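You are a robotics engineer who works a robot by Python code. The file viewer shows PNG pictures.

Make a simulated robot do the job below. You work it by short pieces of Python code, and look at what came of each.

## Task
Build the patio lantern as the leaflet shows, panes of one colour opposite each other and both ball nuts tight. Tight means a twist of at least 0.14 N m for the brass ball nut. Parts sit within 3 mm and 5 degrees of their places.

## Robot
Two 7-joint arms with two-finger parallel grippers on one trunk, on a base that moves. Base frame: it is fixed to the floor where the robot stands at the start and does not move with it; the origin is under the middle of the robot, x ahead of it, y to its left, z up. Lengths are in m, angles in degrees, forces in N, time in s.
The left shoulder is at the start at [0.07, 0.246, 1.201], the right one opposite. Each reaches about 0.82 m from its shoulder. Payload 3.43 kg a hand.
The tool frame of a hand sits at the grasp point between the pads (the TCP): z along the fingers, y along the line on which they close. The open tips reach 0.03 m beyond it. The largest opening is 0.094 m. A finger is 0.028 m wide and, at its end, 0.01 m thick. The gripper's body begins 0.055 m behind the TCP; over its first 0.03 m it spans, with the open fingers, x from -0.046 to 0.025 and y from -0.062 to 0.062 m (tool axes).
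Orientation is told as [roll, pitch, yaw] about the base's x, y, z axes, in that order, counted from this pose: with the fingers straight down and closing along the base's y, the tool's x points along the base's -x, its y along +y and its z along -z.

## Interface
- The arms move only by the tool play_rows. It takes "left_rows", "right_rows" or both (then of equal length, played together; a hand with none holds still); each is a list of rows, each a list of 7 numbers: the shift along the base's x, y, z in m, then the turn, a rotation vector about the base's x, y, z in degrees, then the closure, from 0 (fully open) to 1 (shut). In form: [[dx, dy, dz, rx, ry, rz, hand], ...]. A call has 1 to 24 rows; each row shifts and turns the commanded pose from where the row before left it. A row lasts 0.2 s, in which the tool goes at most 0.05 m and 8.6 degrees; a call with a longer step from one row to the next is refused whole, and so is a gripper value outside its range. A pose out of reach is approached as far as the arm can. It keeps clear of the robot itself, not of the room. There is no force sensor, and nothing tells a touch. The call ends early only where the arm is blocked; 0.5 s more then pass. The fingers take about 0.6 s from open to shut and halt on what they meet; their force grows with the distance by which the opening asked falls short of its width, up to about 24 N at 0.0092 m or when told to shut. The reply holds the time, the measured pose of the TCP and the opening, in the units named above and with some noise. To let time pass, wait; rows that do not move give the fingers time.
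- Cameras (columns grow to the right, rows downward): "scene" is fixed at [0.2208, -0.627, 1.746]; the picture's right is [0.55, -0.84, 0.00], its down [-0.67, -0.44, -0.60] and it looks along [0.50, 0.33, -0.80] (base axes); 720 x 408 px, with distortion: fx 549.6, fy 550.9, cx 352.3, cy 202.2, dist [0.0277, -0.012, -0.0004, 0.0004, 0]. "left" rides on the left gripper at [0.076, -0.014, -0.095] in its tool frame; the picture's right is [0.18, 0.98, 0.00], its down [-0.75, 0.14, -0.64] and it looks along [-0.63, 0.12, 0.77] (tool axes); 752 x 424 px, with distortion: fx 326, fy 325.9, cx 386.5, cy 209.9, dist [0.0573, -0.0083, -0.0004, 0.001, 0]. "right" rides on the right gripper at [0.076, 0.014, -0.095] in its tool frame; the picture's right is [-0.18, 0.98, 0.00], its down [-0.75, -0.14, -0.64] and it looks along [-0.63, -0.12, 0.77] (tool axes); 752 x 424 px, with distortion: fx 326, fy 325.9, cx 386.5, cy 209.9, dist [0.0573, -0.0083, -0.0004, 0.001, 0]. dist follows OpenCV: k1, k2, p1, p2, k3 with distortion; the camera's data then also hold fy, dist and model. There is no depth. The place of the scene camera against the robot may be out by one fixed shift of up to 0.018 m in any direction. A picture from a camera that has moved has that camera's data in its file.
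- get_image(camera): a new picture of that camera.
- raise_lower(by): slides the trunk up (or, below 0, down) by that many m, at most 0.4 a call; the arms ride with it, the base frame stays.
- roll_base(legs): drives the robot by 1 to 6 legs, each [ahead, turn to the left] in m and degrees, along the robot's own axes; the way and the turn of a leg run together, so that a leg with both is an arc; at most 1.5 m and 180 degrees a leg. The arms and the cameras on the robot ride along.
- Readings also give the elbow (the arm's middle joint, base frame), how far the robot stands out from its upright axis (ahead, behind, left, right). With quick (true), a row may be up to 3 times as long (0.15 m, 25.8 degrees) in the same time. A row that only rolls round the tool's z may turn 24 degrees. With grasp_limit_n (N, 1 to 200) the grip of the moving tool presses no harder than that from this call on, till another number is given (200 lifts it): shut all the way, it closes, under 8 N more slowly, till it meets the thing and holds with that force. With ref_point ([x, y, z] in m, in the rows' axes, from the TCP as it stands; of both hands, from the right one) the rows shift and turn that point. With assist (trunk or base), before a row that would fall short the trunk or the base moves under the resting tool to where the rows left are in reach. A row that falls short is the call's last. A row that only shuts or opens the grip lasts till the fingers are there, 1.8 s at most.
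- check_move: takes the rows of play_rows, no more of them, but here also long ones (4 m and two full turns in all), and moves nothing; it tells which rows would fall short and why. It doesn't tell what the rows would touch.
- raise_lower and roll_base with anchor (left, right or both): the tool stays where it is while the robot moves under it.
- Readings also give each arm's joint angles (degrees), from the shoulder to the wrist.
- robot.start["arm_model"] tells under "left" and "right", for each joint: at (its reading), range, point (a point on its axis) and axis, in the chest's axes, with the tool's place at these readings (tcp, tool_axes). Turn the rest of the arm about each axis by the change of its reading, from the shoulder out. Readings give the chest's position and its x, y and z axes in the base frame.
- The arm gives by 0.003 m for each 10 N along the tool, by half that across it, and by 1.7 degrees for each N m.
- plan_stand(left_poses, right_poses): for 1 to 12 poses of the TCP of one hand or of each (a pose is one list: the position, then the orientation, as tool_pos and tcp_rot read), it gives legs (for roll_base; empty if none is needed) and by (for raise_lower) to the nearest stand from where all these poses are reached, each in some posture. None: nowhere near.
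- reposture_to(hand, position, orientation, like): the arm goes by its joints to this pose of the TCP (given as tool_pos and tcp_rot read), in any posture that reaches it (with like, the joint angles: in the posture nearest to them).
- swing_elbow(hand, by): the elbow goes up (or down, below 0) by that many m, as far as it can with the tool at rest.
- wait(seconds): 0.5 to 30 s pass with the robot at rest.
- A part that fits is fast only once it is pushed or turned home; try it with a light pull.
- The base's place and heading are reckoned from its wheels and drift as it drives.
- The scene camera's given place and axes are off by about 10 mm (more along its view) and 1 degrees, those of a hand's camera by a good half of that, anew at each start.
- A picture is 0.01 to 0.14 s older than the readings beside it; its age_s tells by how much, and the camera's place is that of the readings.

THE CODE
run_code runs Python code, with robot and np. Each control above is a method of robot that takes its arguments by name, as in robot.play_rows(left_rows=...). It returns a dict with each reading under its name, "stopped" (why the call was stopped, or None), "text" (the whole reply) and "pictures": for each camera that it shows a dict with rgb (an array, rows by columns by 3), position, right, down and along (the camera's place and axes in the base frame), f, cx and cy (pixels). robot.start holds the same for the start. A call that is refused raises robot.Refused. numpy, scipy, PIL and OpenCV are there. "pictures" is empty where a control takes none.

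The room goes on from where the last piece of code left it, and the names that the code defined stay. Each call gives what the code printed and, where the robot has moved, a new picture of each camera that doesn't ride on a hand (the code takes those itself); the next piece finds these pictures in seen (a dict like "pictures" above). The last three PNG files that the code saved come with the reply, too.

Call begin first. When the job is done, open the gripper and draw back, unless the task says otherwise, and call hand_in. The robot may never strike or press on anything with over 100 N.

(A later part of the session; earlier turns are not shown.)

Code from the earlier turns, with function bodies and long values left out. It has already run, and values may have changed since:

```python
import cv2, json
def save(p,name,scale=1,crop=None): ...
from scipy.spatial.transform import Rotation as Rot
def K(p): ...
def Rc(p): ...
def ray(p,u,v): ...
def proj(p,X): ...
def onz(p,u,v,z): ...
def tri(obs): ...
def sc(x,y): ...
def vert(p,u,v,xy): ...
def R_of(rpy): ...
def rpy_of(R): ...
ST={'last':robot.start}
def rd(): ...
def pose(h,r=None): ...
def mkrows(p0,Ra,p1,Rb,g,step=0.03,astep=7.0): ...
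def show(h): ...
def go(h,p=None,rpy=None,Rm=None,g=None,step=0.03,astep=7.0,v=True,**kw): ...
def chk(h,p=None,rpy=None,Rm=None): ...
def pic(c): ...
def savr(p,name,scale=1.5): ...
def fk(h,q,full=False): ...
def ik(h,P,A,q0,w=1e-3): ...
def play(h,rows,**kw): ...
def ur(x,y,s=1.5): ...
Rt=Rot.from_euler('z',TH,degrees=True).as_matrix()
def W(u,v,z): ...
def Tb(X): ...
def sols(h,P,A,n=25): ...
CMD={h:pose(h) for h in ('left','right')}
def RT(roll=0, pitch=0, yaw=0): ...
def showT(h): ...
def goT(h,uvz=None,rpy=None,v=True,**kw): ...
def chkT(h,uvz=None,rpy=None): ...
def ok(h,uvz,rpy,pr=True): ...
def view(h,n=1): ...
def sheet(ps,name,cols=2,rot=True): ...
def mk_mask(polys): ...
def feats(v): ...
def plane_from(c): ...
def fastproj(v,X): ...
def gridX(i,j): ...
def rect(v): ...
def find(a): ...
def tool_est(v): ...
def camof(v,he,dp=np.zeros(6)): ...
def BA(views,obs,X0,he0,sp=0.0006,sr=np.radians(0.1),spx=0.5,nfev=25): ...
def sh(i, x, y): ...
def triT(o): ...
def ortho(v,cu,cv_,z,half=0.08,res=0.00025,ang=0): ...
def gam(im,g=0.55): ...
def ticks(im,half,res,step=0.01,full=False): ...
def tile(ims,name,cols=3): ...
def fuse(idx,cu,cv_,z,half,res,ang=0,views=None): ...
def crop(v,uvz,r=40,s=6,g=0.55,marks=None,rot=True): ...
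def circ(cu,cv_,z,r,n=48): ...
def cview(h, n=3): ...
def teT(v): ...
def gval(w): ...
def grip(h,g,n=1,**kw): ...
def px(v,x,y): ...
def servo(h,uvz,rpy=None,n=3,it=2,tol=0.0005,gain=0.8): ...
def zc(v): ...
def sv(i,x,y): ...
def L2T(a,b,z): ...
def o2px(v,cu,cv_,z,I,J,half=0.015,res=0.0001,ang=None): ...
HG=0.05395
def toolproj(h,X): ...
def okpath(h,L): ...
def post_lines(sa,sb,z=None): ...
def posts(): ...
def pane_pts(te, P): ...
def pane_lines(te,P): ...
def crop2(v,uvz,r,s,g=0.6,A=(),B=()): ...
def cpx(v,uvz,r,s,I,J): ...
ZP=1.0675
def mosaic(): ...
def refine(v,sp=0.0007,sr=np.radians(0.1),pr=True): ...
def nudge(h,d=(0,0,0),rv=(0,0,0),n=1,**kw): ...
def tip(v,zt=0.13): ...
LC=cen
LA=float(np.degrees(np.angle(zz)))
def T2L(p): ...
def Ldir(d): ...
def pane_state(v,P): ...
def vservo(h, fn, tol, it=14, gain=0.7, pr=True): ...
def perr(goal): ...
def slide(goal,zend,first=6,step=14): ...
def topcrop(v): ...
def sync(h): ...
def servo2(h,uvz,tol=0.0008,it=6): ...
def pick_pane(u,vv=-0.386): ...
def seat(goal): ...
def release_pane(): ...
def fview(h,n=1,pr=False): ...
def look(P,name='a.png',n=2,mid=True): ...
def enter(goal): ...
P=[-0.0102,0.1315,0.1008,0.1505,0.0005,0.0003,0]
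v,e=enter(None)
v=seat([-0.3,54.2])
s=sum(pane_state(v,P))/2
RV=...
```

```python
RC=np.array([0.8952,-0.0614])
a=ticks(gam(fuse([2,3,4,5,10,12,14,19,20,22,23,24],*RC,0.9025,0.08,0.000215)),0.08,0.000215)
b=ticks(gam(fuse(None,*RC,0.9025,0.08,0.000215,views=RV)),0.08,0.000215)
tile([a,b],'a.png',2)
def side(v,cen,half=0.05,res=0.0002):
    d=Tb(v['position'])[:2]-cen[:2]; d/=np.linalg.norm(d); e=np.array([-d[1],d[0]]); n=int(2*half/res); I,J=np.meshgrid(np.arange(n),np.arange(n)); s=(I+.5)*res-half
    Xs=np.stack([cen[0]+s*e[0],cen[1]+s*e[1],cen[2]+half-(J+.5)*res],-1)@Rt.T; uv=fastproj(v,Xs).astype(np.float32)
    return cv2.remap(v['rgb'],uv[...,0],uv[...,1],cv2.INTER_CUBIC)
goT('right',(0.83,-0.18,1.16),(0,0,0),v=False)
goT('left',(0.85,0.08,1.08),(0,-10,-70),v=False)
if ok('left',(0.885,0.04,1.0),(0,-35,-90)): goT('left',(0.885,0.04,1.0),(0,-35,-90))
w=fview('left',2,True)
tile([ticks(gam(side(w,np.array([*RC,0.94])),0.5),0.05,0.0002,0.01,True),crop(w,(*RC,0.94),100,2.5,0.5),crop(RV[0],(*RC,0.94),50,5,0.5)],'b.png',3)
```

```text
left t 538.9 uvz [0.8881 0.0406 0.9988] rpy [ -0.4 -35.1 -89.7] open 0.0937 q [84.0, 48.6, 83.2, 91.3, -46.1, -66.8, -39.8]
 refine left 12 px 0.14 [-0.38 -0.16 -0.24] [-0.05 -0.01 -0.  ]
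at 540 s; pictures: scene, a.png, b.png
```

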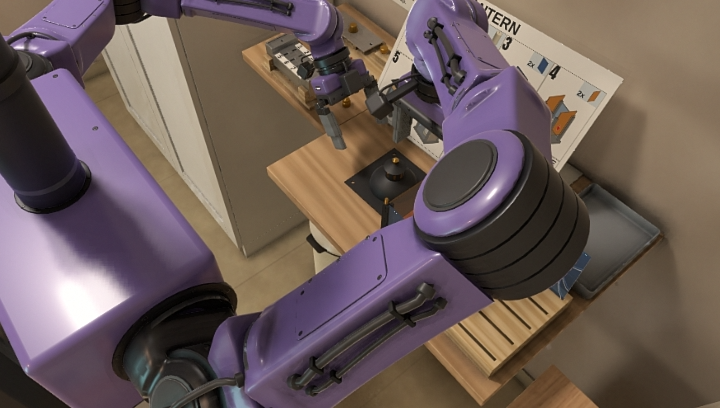

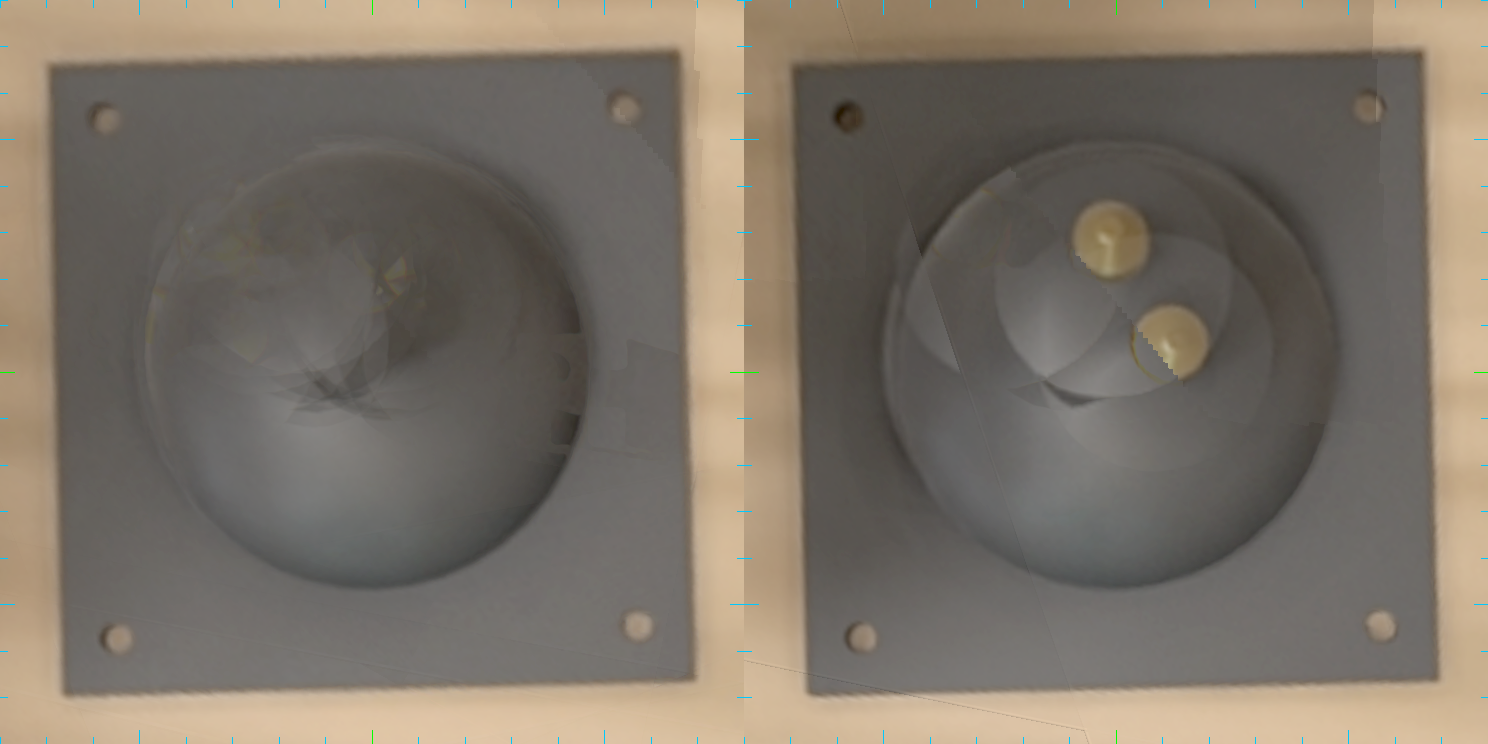

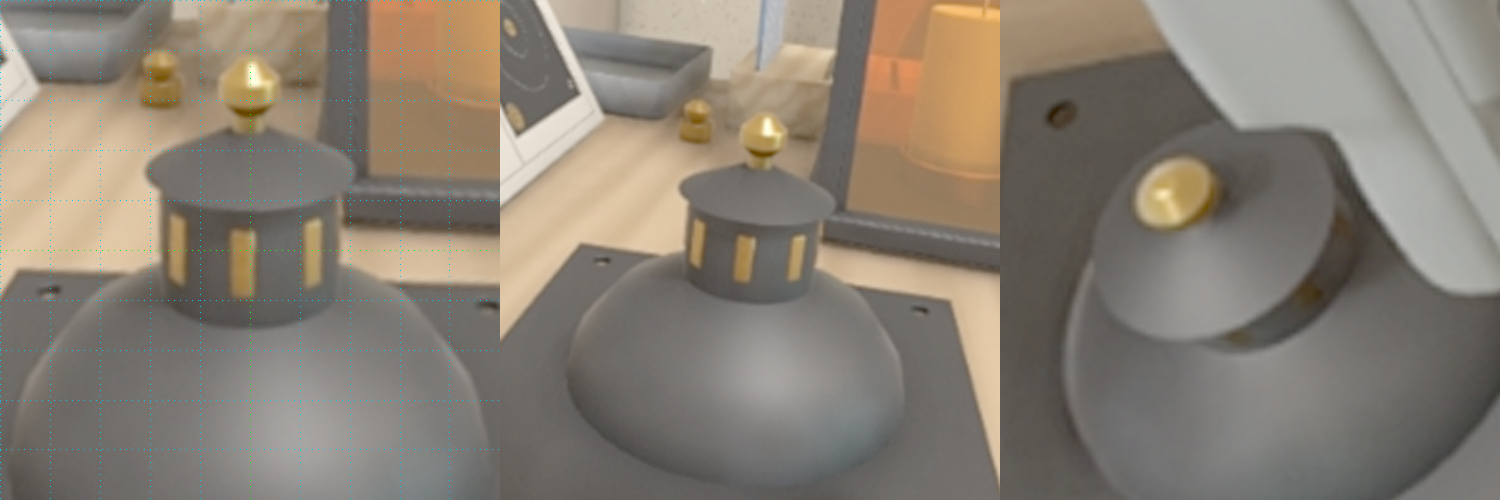

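```python
RC=np.array([0.8952,-0.0613]); RA=1.38
goT('left',(0.85,0.10,1.08),(0,-20,-90),v=False)
goT('left',(0.85,0.13,1.10),(0,-15,-90))
PIT=6
def tcp_for(pt,rpy,zt): return np.array(pt)-Tb(RT(*rpy)@np.array([0,0,zt]))
gp=tcp_for([*RC,0.956],(0,PIT,RA),0.013); print(gp)
goT('right',(gp[0],gp[1],1.14),(0,PIT,RA),g=gval(0.062),v=False)
goT('right',(gp[0],gp[1],1.03),(0,PIT,RA),step=0.02)
v=servo2('right',(gp[0],gp[1],1.03),0.001)
def roof_lines(c,ang,z,Rm=None):
    Rz=Rot.from_euler('z',ang,degrees=True).as_matrix() if Rm is None else Rm; o=np.array([c[0],c[1],z])
    L=[np.array([[a*.068,b*.068,0.0025] for a,b in ((1,1),(1,-1),(-1,-1),(-1,1),(1,1))])]+[circ(a*.0558,b*.0558,0.0025,0.00335,20) for a in (-1,1) for b in (-1,1)]+[circ(0,0,0.056,0.0205)]
    return [o+l@Rz.T for l in L]
w=fview('left',1,True)
tile([crop2(v,(*RC,0.93),125,3,0.6,roof_lines(RC,RA,0.9))[1],crop2(w,(*RC,0.97),125,3,0.6,roof_lines(RC,RA,0.9))[1]],'a.png',2)
```

```text
left t 542.1 uvz [0.8507 0.1295 1.1001] rpy [ -0.1 -15.  -90.1] open 0.0937 q [105.6, 58.6, 77.1, 103.2, -42.9, -93.8, -19.4]
[ 0.8966 -0.0613  0.9689]
right t 545.2 uvz [ 0.8977 -0.0607  1.0299] rpy [-0.1  6.3  1.3] open 0.0618 q [109.9, -5.8, 49.5, 58.8, -18.3, -86.5, 70.9]
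  e [-1.1 -0.6 -0.8]  e [-0.5  1.   0.3]  e [ 0.7  0.7 -0.7]
 refine left 39 px 0.09 [ 0.33  0.38 -0.23] [-0.   -0.03  0.08]
at 548 s; pictures: scene, a.png
```

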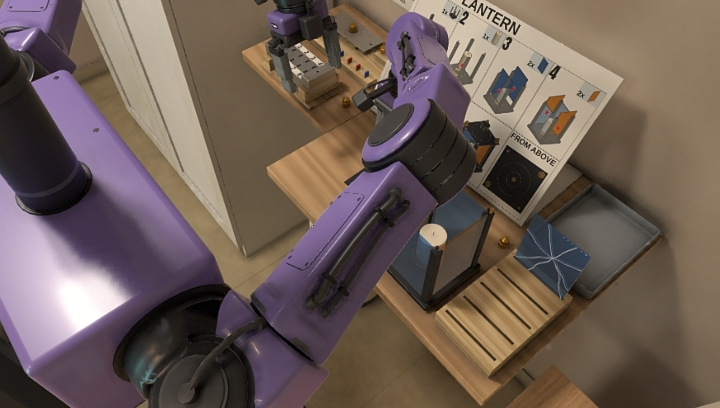

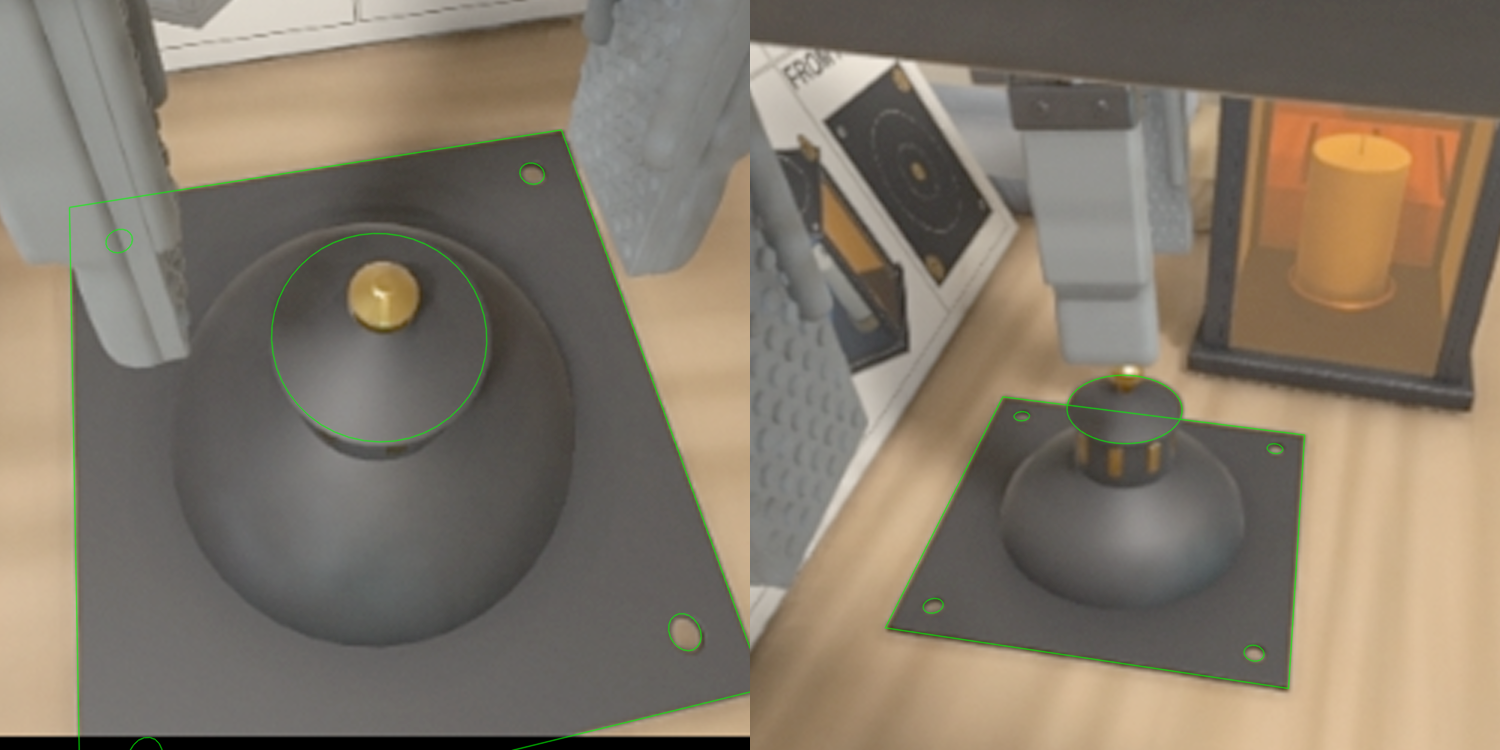

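```python
print(Tb(ST['last']['right_elbow']))
goT('right',gp,(0,PIT,RA),step=0.01)
v=servo2('right',gp,0.0007); print(Tb(ST['last']['right_elbow']))
grip('right',gval(0.047),1); grip('right',1.0,2)
v=fview('right',2,True); print(teT(v)); VG=v
# roof frame in the tool
RoofT=(v['te'][1].T@(W(*RC,0.9)-v['te'][0]), v['te'][1].T@Rt@Rot.from_euler('z',RA,degrees=True).as_matrix())
def roof_pose(v): return Tb(v['te'][0]+v['te'][1]@RoofT[0]), Rt.T@v['te'][1]@RoofT[1]
def roof_ov(v): o,Rm=roof_pose(v); return roof_lines(o,0,o[2],Rm)
a=crop2(v,(*RC,0.93),140,2.5,0.6,(),roof_ov(v))[1]
goT('right',gp+[0,0,0.02],step=0.004)
v=fview('right',2,True); w=fview('left',1,True)
tile([a,crop2(v,(*RC,0.95),140,2.5,0.6,(),roof_ov(v))[1],crop2(w,(*RC,0.95),100,3.5,0.6,(),roof_ov(v))[1]],'a.png',2)
```

```text
[ 0.6889 -0.2879  1.3243]
right t 550.0 uvz [ 0.8978 -0.0624  0.97  ] rpy [0.  6.3 1.3] open 0.0618 q [103.7, -7.9, 45.9, 56.4, -21.5, -79.9, 67.7]
  e [-1.1  0.5 -0.8]  e [0.7 0.5 0.1]
[ 0.6982 -0.2765  1.2937]
right opening 0.0468
right opening 0.0411
refine: few points 0
(array([ 0.8961, -0.0618,  0.9687]), array([-0.05,  6.28,  1.31]))
right t 555.2 uvz [ 0.8973 -0.0606  0.9881] rpy [0.  6.3 1.3] open 0.0411 q [104.8, -6.8, 48.0, 57.5, -22.3, -81.8, 69.3]
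refine: few points 1
 refine left 39 px 0.11 [ 0.41  0.33 -0.18] [-0.01 -0.06  0.09]
at 557 s; pictures: scene, a.png
```

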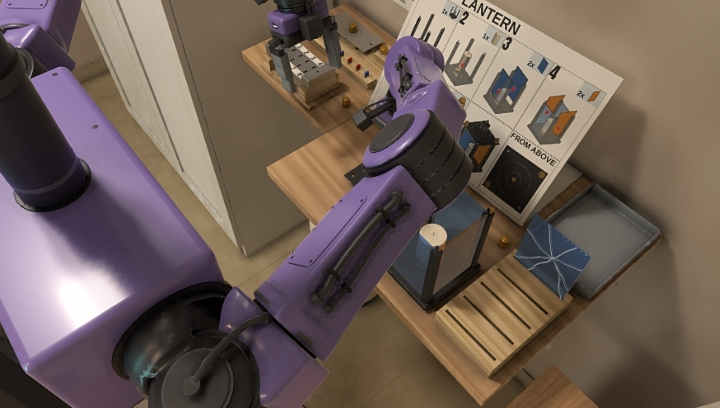

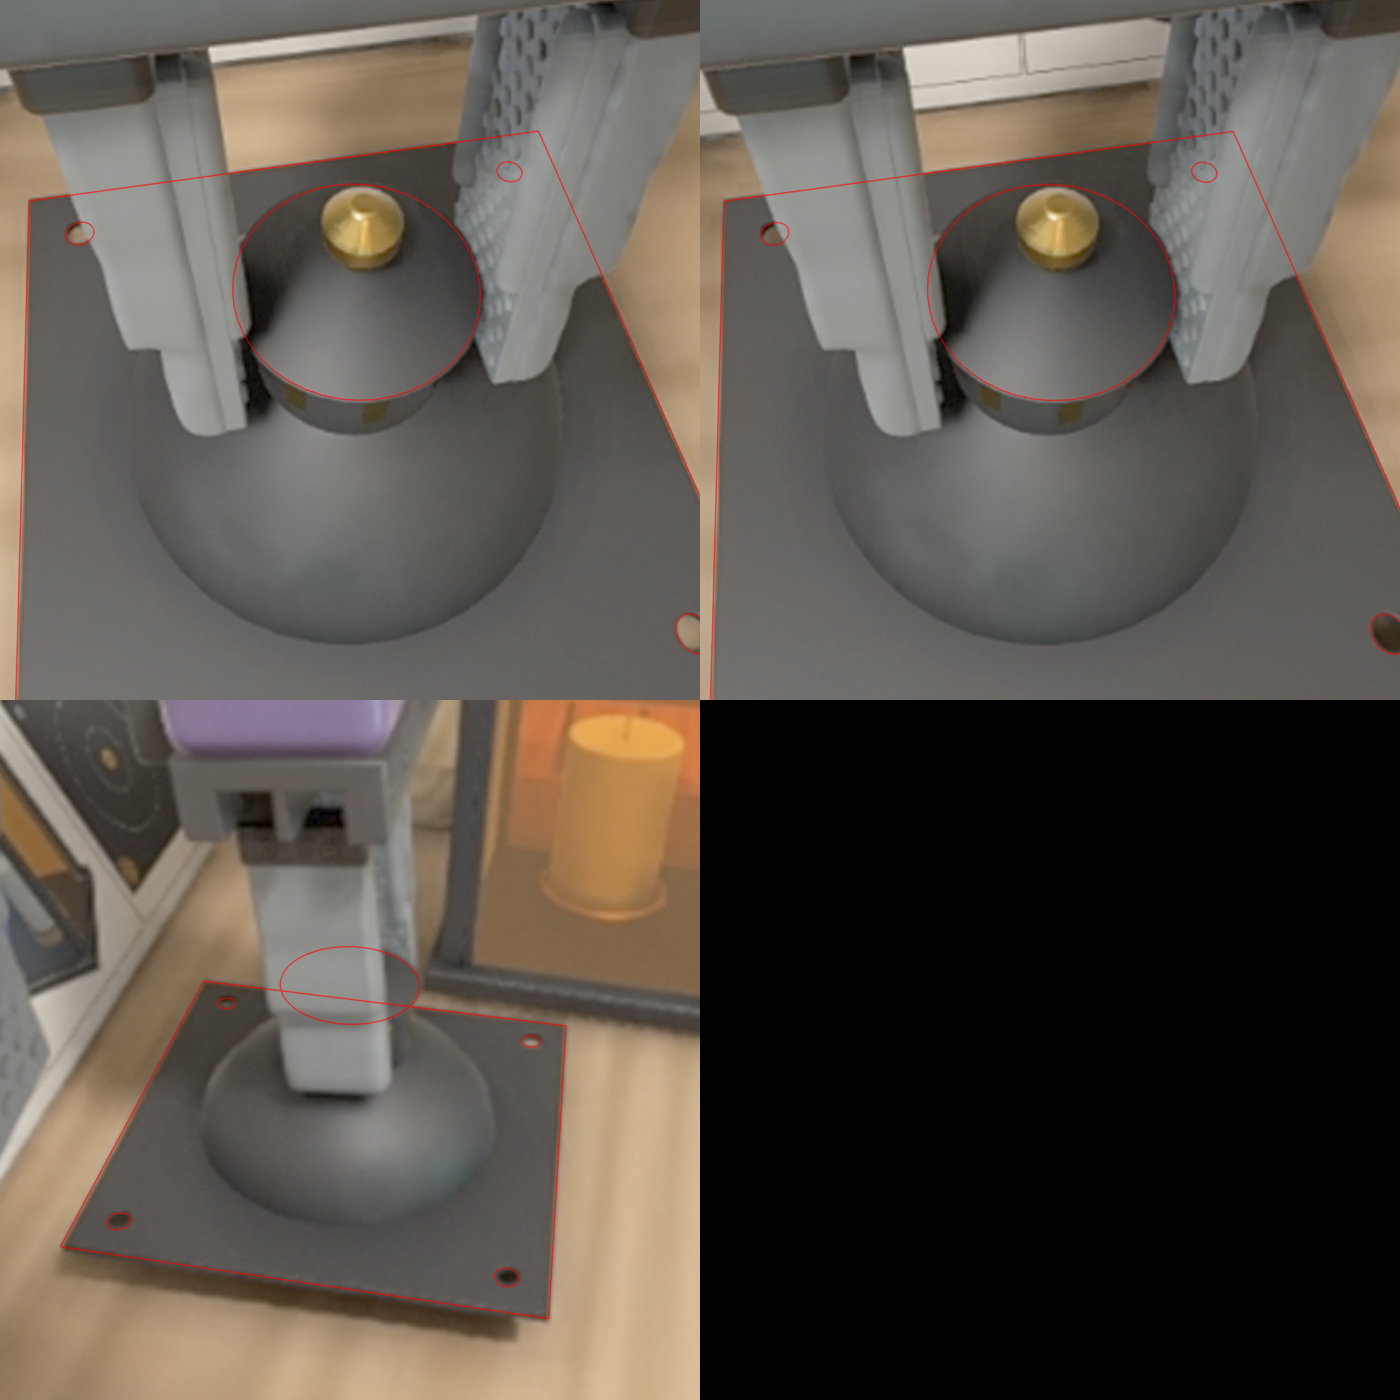

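```python
LC=LC+np.array([-0.0003,0.0002])   # small bias seen in the pane pictures
goT('right',(gp[0],gp[1],1.185),step=0.015,v=False)
rp=tcp_for([*LC,1.17],(0,PIT,LA),0.013)
goT('right',(rp[0],rp[1],1.185),(0,PIT,LA),step=0.015)
goT('left',(0.80,-0.055,1.13),(0,-22,-90))
def roof_state(v):
    o,Rm=roof_pose(v); e=Rot.from_matrix(Rm).as_euler('xyz',degrees=True); return T2L(o),e-[0,0,LA]
def rerr(goal): return lambda v: np.array(goal)-roof_state(v)[0]
v,okk=vservo('right',rerr([0,0,30]),np.array([1.5,1.5,3.0]))
v,okk=vservo('right',rerr([0,0,19]),np.array([0.5,0.5,1.5]))
print(roof_state(v))
SH=0.0557
def studs():
    L=[]
    for a,b,hh in ((-1,1,0.013),(1,-1,0.013),(1,1,0.003),(-1,-1,0.003)):
        c_=L2T(a*SH,b*SH,0); L+=[circ(c_[0],c_[1],ZP,0.0025,16),circ(c_[0],c_[1],ZP+hh,0.0015,16)]
    return L
def rlook(name='a.png'):
    v=fview('right',2,True); w=fview('left',2,True); print(roof_state(v)); ro=roof_ov(v); z=ZP+0.012
    cs=[crop2(v,L2T(-SH,-SH,z),25,10,0.55,studs(),ro),crop2(w,L2T(-SH,SH,z),31.25,8,0.55,studs(),ro),crop2(w,L2T(SH,-SH,z),31.25,8,0.55,studs(),ro)]
    tile([c_[0] for c_ in cs]+[c_[1] for c_ in cs],name,3); return v,w
v,w=rlook(); sheet([v,w],'b.png')
```

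```text
right t 563.8 uvz [ 0.8194 -0.2305  1.1842] rpy [-0.4  6.3 -1.3] open 0.0411 q [139.4, 29.5, 49.2, 98.2, -15.3, -97.0, 77.5]
left t 566.2 uvz [ 0.8014 -0.0551  1.1286] rpy [ -0.2 -21.7 -89.9] open 0.0937 q [107.8, 38.9, 80.2, 108.7, -45.3, -79.2, -1.0]
  e [  1.43   0.6  -19.03]  e [ 0.89  0.02 -1.11] ok
  e [  0.87   0.02 -12.12]  e [-1.19  0.34 -2.13]  e [ 0.02  0.18 -0.25] ok
(array([-0.02, -0.18, 19.25]), array([-0.3355, -0.075 ,  0.012 ]))
 refine right 28 px 0.07 [-0.03 -0.49 -0.4 ] [ 0.03  0.09 -0.05]
 refine left 40 px 0.08 [-0.06 -0.35  0.72] [-0.05 -0.07 -0.02]
(array([ 0.04, -0.16, 19.27]), array([-0.3326, -0.0757,  0.0113]))
at 574 s; pictures: scene, a.png, b.png
```

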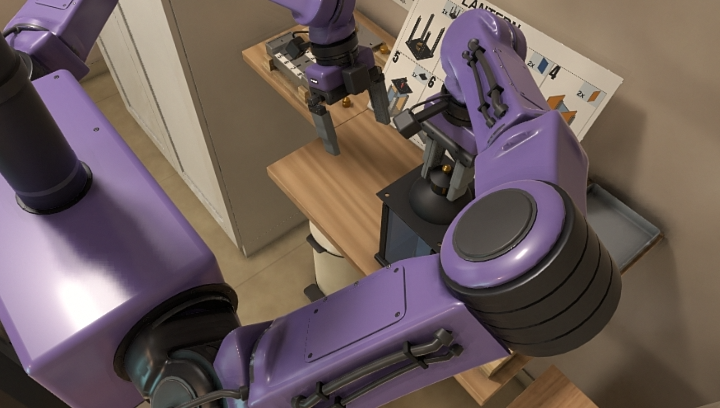

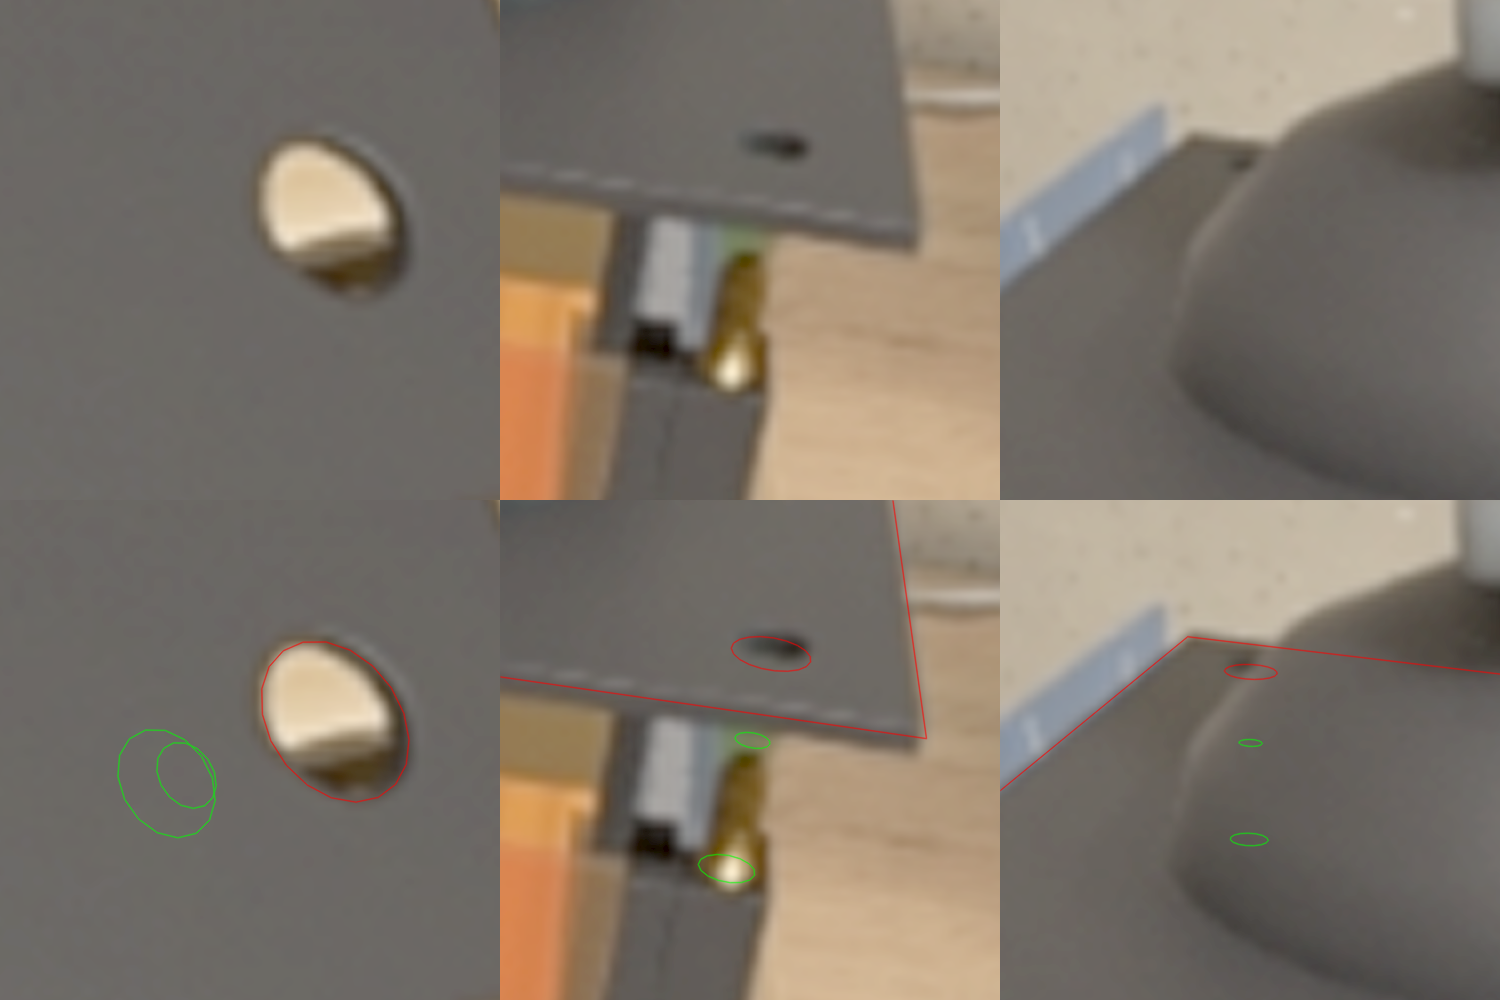

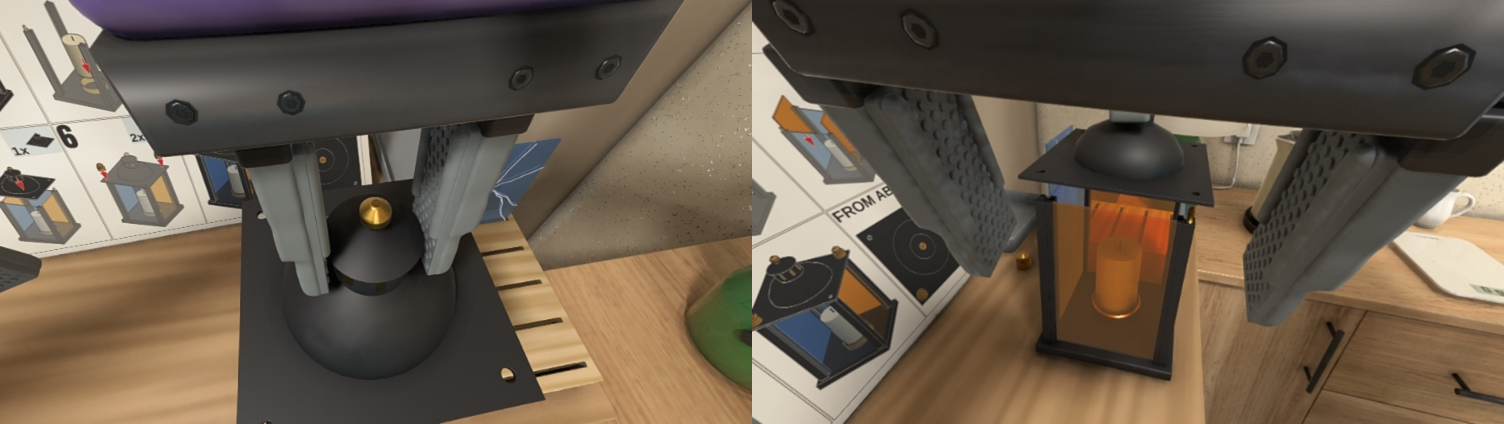

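```python
v,okk=vservo('right',rerr([-0.2,0,13]),np.array([0.45,0.45,1.0]))
nudge('right',(0,0,-0.004),n=2); v=fview('right'); print(roof_state(v))
s=roof_state(v)[0]
nudge('right',Ldir([(-0.2-s[0])*0.0006,-s[1]*0.0006,-0.004]),n=2)
v,w=rlook()
```

```text
e [-0.25  0.17 -6.28]  e [ 0.5   0.18 -0.32]  e [0.02 0.24 0.37] ok
(array([ 0.37, -0.01,  9.05]), array([-0.306 , -0.0333,  0.0809]))
 refine right 27 px 0.07 [ 0.03 -0.02 -0.31] [-0.    0.03 -0.01]
 refine left 40 px 0.08 [-0.01 -0.29  0.64] [-0.04 -0.06 -0.01]
(array([-0.05, -0.4 ,  5.91]), array([-0.3269, -0.0019,  0.0569]))
at 581 s; pictures: scene, a.png
```

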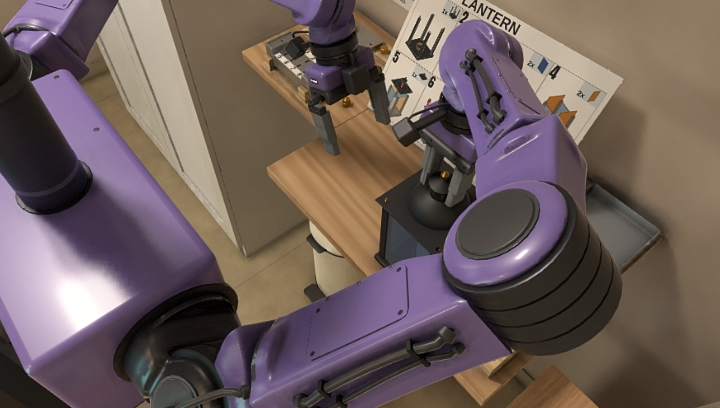

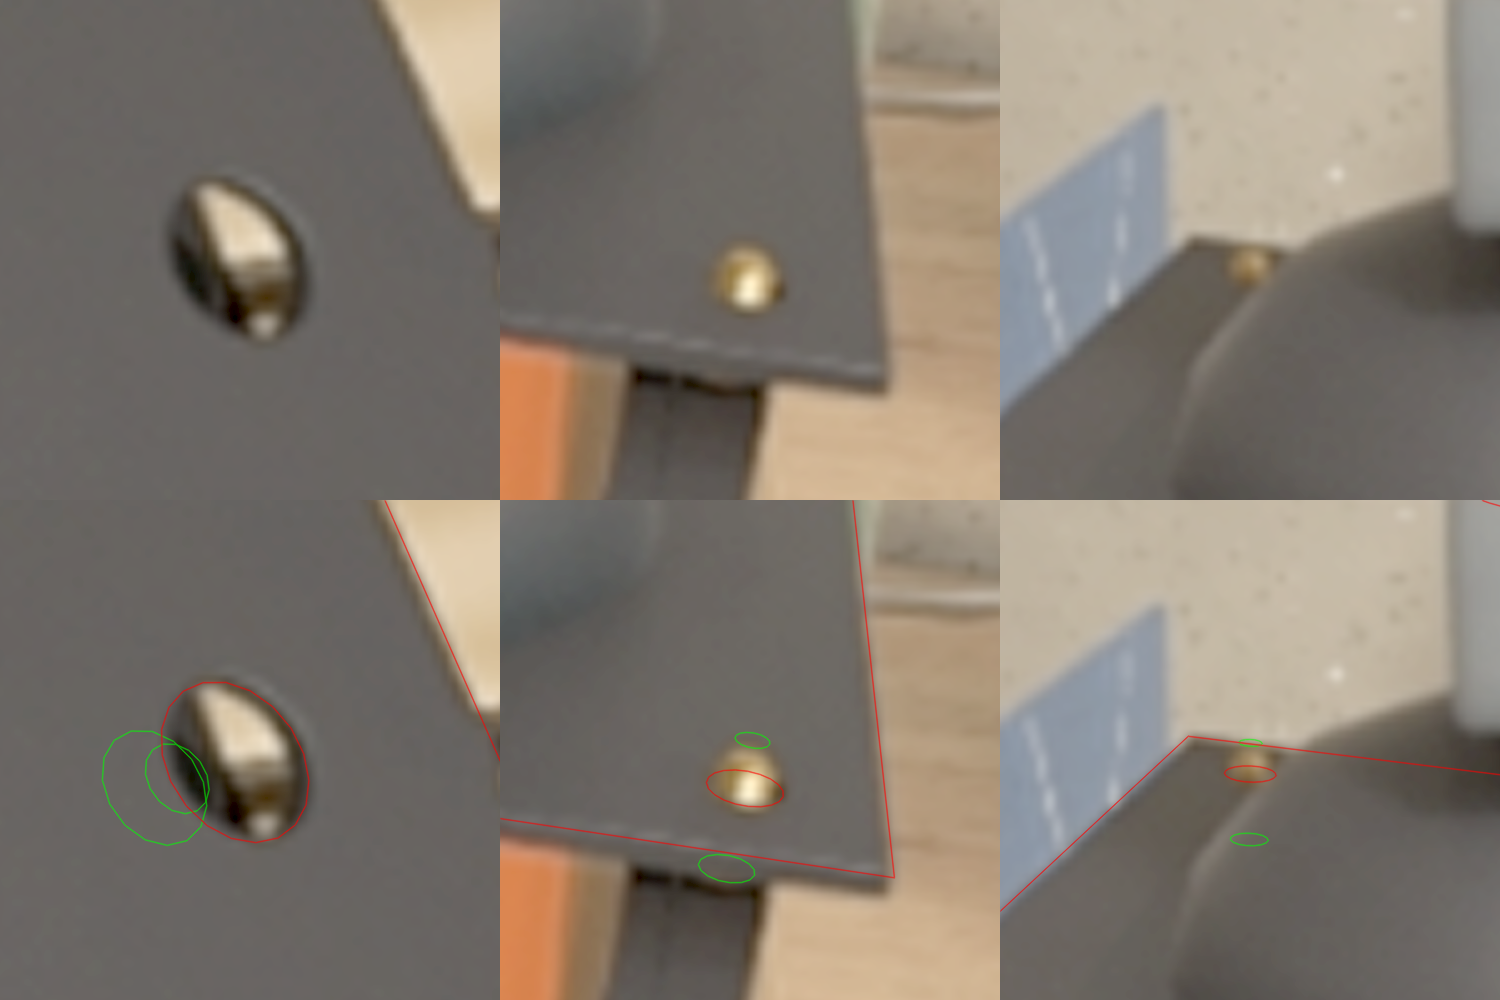

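```python
z=roof_state(v)[0][2]
for i in range(6):
    s=roof_state(v)[0]
    nudge('right',Ldir([(-0.1-s[0])*0.0005,-s[1]*0.0005,-0.002])); v=fview('right'); s=roof_state(v); print(s)
    if s[0][2]<-0.6 or (s[0][2]>z-0.6 and s[0][2]<1.5): break
    z=s[0][2]
v,w=rlook()
```

```text
(array([-0.69, -0.  ,  3.52]), array([-0.3222, -0.0456, -0.0078]))
(array([-0.87,  0.16,  0.96]), array([-0.2967, -0.065 ,  0.0479]))
(array([ 0.08,  0.16, -0.6 ]), array([-0.1209, -0.1101,  0.1029]))
(array([-0.46,  0.21, -0.44]), array([-0.0867, -0.1553,  0.0097]))
 refine right 25 px 0.07 [ 0.26 -0.13  0.31] [ 0.01 -0.03 -0.01]
 refine left 40 px 0.08 [-0.26 -0.22  0.45] [ 0.01 -0.06 -0.06]
(array([-0.46,  0.18, -0.51]), array([-0.0815, -0.1806,  0.0118]))
at 587 s; pictures: scene, a.png
```

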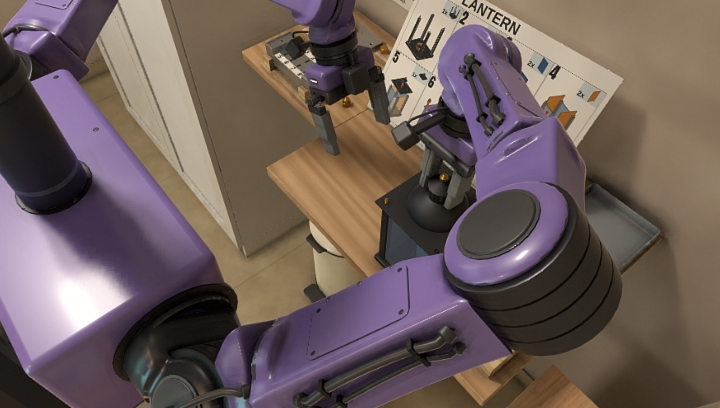

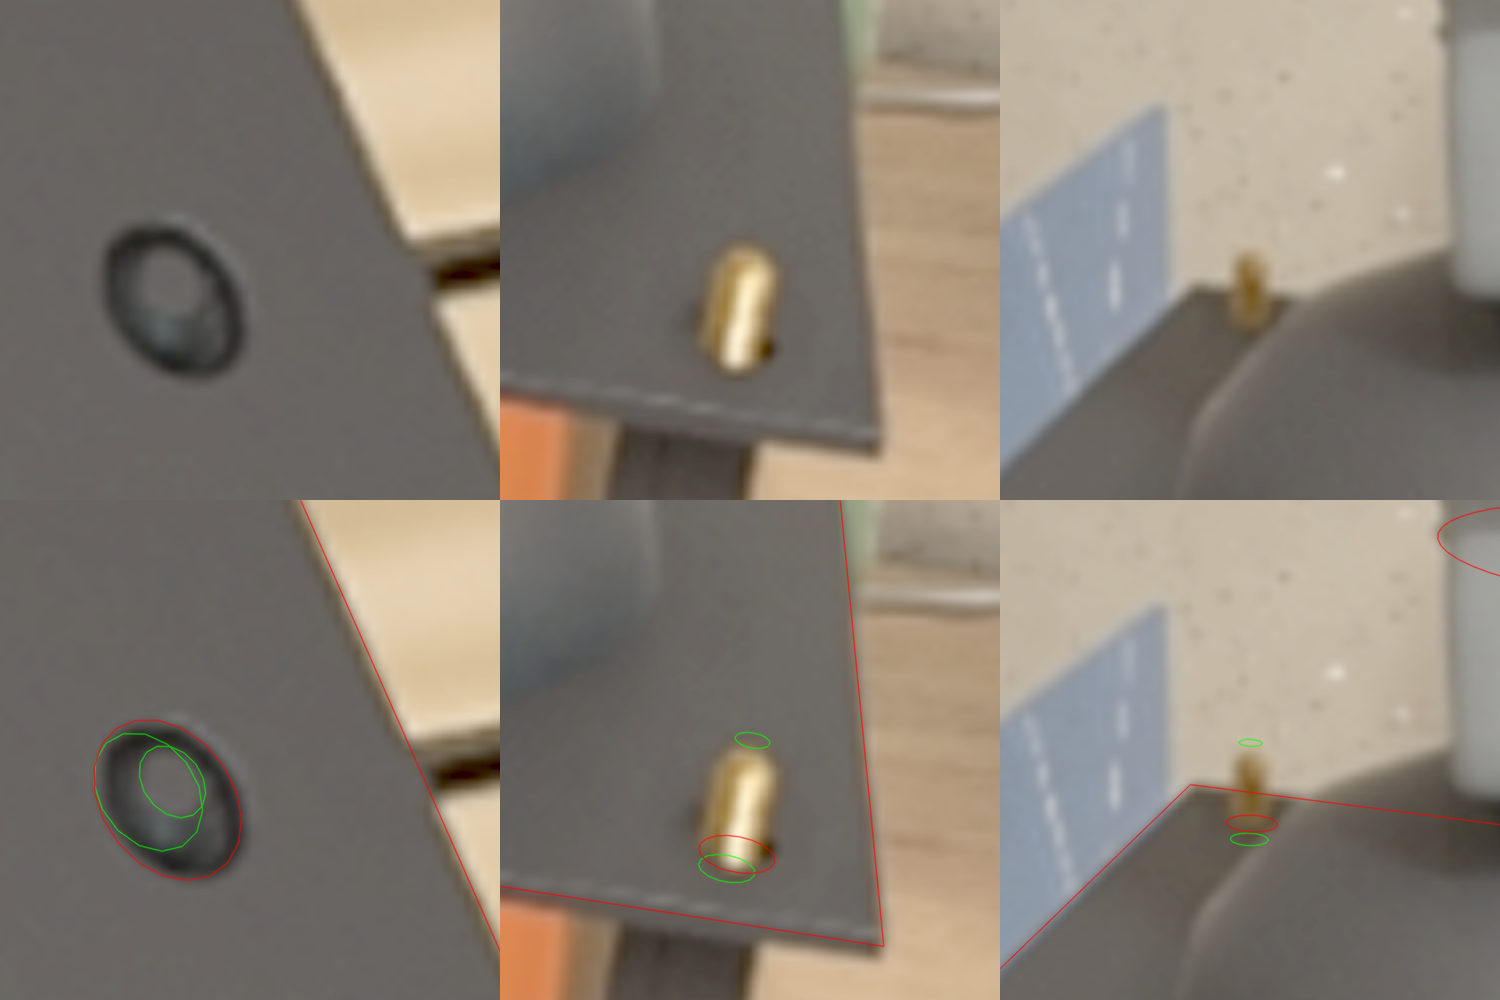

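```python
nudge('right',(0,0,0.0015))
grip('right',gval(0.062),2)
p=Tb(CMD['right'][0]); goT('right',(p[0],p[1],1.21),step=0.012)
N1=np.array([0.967,0.170]); N2=np.array([0.9542,-0.289])
goT('left',(0.88,0.12,1.10),(0,0,0),v=False)
goT('left',(0.905,0.165,1.0),(0,-20,0))
w=fview('left',2,True)
goT('right',(0.93,-0.29,1.21),(0,0,0),v=False)
goT('right',(0.95,-0.28,1.15),(0,0,0),step=0.02)
v=fview('right',2,True)
sheet([w,v],'a.png')
tile([ticks(gam(side(w,np.array([*N1,0.912]),0.025,0.0001),0.7),0.025,0.0001,0.005,True),crop(w,(*N1,0.91),31.25,8,0.7),crop(v,(*N2,0.91),25,10,0.7,[circ(*N2,0.91,0.0085)])],'b.png',3)
```

```text
right opening 0.0622
right t 590.7 uvz [ 0.8215 -0.2282  1.2111] rpy [-0.2  6.2 -1.4] open 0.0622 q [141.6, 28.4, 49.4, 95.4, -11.1, -100.7, 77.8]
left t 595.4 uvz [0.9042 0.1672 1.0005] rpy [ -0.5 -19.7  -0. ] open 0.0937 q [113.5, 51.5, 49.3, 104.8, -81.6, -61.8, 72.1]
refine: few points 6
right t 599.2 uvz [ 0.9488 -0.2804  1.1498] rpy [-0.4  0.1  0.2] open 0.0622 q [124.1, 23.6, 47.8, 70.7, -23.1, -94.4, 59.3]
 refine right 49 px 0.07 [ 0.3  -0.52  0.13] [ 0.01  0.   -0.04]
at 600 s; pictures: scene, a.png, b.png
```

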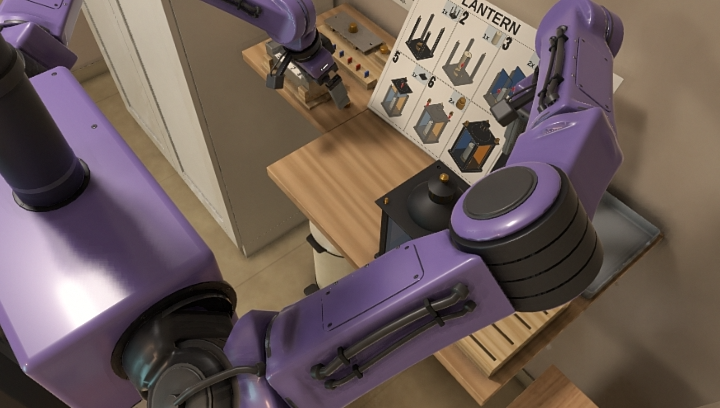

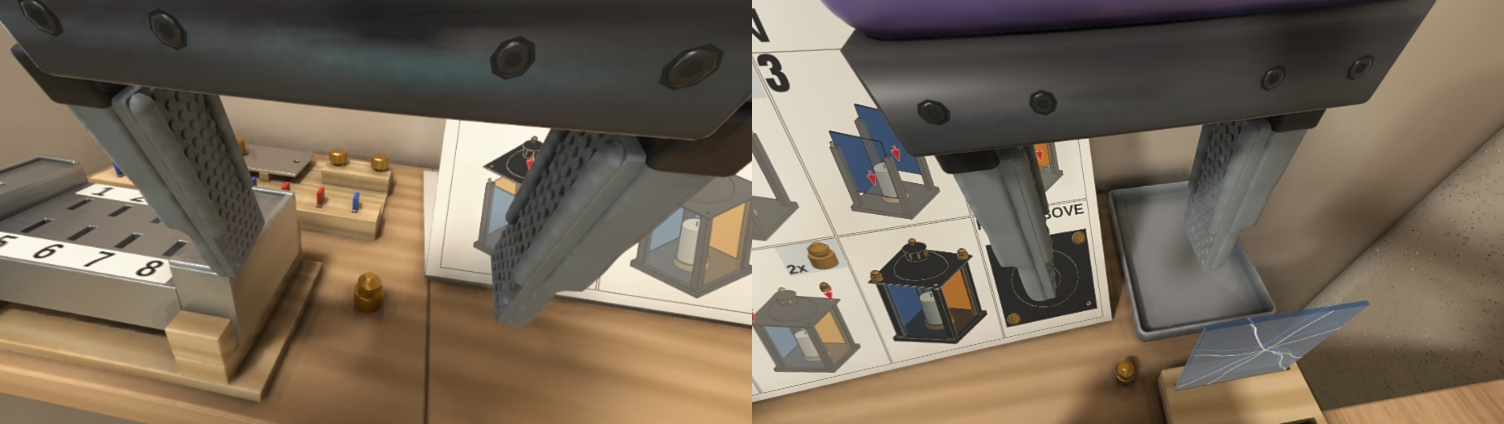

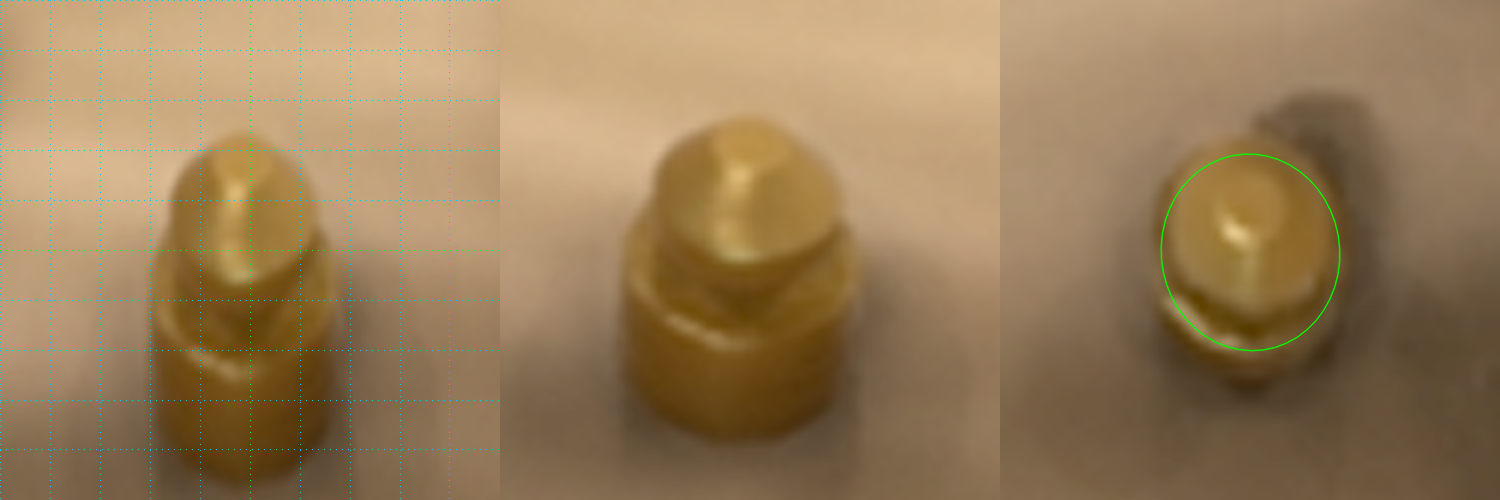

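```python
for x,y in ((265,398),(322,262),(240,345),(300,262)): print('box',Tb(onz(*px(w,x,y),0.9)).round(4),Tb(onz(*px(w,x,y),0.908)).round(4))
print('rack corner',Tb(onz(*px(v,1160-752,370),0.937)),'pane',Tb(onz(*px(v,1205-752,322),1.057)),'leaf',Tb(onz(*px(v,1111-752,320),0.9)),'tray',Tb(onz(*px(v,1137-752,335),0.925)))
VN1,VN2=w,v
goT('left',(0.88,0.14,1.08),(0,-10,0),v=False)
goT('left',(0.93,0.10,1.15),(0,-20,-70),v=False)
if ok('left',(0.95,0.06,1.17),(0,-50,-90)): goT('left',(0.95,0.06,1.17),(0,-50,-90))
goT('right',(0.94,-0.25,1.17),(0,0,-45),v=False)
if ok('right',(0.954,-0.21,1.12),(0,0,-90)): goT('right',(0.954,-0.21,1.12),(0,0,-90),g=gval(0.03))
w=fview('left',1,True); v=fview('right',1,True)
def box(te,x0,x1,y0,y1,z): return np.array([Tb(te[0]+te[1]@np.array(q)) for q in ((x0,y0,z),(x1,y0,z),(x1,y1,z),(x0,y1,z),(x0,y0,z))])
tile([crop2(w,(0.954,-0.21,1.2),160,3,0.7,[box(v['te'],-.046,.025,-.062,.062,z) for z in (-0.055,-0.085,-0.115,-0.145)])[1]],'a.png',1)
```

```text
box [0.8959 0.2075 0.9   ] [0.8918 0.2049 0.908 ]
box [0.996  0.2095 0.9   ] [0.9867 0.2067 0.908 ]
box [0.9195 0.2325 0.9   ] [0.9142 0.2286 0.908 ]
box [0.9921 0.2249 0.9   ] [0.9831 0.2214 0.908 ]
rack corner [ 0.9425 -0.317   0.937 ] pane [ 0.9355 -0.3289  1.057 ] leaf [ 1.0086 -0.2852  0.9   ] tray [ 0.9795 -0.3058  0.925 ]
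left t 605.8 uvz [0.9513 0.0597 1.1714] rpy [  0.1 -50.3 -90.3] open 0.0937 q [94.9, 45.0, 89.0, 73.4, -17.4, -84.0, -44.1]
right t 609.5 uvz [ 0.9531 -0.2108  1.1196] rpy [ -0.5   0.3 -90. ] open 0.0303 q [127.7, 4.2, 29.3, 66.4, -3.7, -81.4, 139.6]
 refine left 52 px 0.07 [-0.74  0.33  0.01] [-0.09 -0.01  0.01]
 refine right 21 px 0.05 [-0.19 -0.95  0.13] [-0.08 -0.01 -0.01]
at 610 s; pictures: scene, a.png
```

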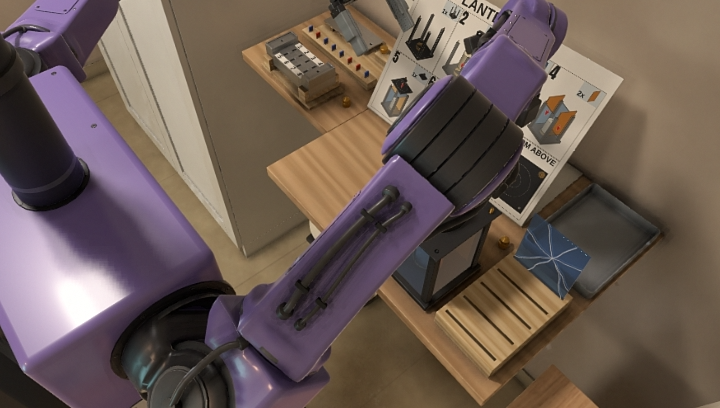

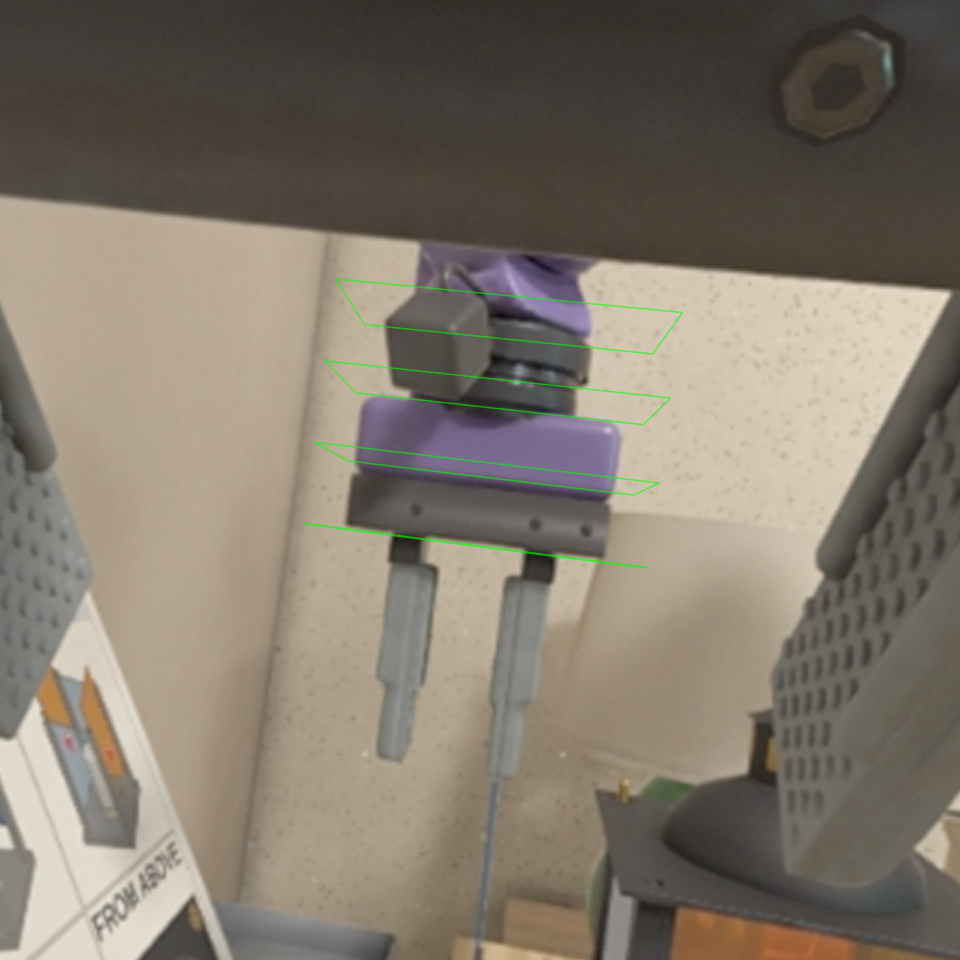

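```python
print(Tb(onz(*cpx(VN2,(*N2,0.91),25,10,250,208),0.9205)),Tb(onz(*cpx(VN2,(*N2,0.91),25,10,248,235),0.9155)))
goT('left',(0.87,0.13,1.13),(0,-48,-90))
O2=(0,-15,-90); g2=tcp_for([*N2,0.9075],O2,0.027); print(g2)
okpath('right',[((g2[0],g2[1]+0.02,1.10),O2),((g2[0],g2[1]+0.01,1.0),O2),(g2,O2)])
goT('right',(g2[0],g2[1]+0.02,1.10),O2,v=False)
goT('right',(g2[0],g2[1]+0.01,1.0),O2,step=0.012); print(Tb(ST['last']['right_elbow']))
w=fview('left',1,True); v=fview('right',1,True); sheet([w,v],'a.png')
```

```text
[ 0.9551 -0.2889  0.9205] [ 0.9541 -0.2886  0.9155]
left t 611.8 uvz [0.8693 0.1311 1.13  ] rpy [ -0.1 -48.3 -90.2] open 0.0937 q [92.1, 66.0, 88.2, 94.9, -21.3, -81.6, -46.4]
[ 0.9542 -0.282   0.9336]
3 every row is in reach
right t 615.2 uvz [ 0.9532 -0.2736  0.9992] rpy [ -0.4 -14.7 -90. ] open 0.0303 q [117.2, -0.2, 19.8, 66.7, -17.2, -71.8, 140.7]
[ 0.6865 -0.3258  1.3585]
 refine left 79 px 0.07 [-0.38 -0.06  0.01] [ 0.01 -0.09  0.02]
refine: few points 2
at 616 s; pictures: scene, a.png
```

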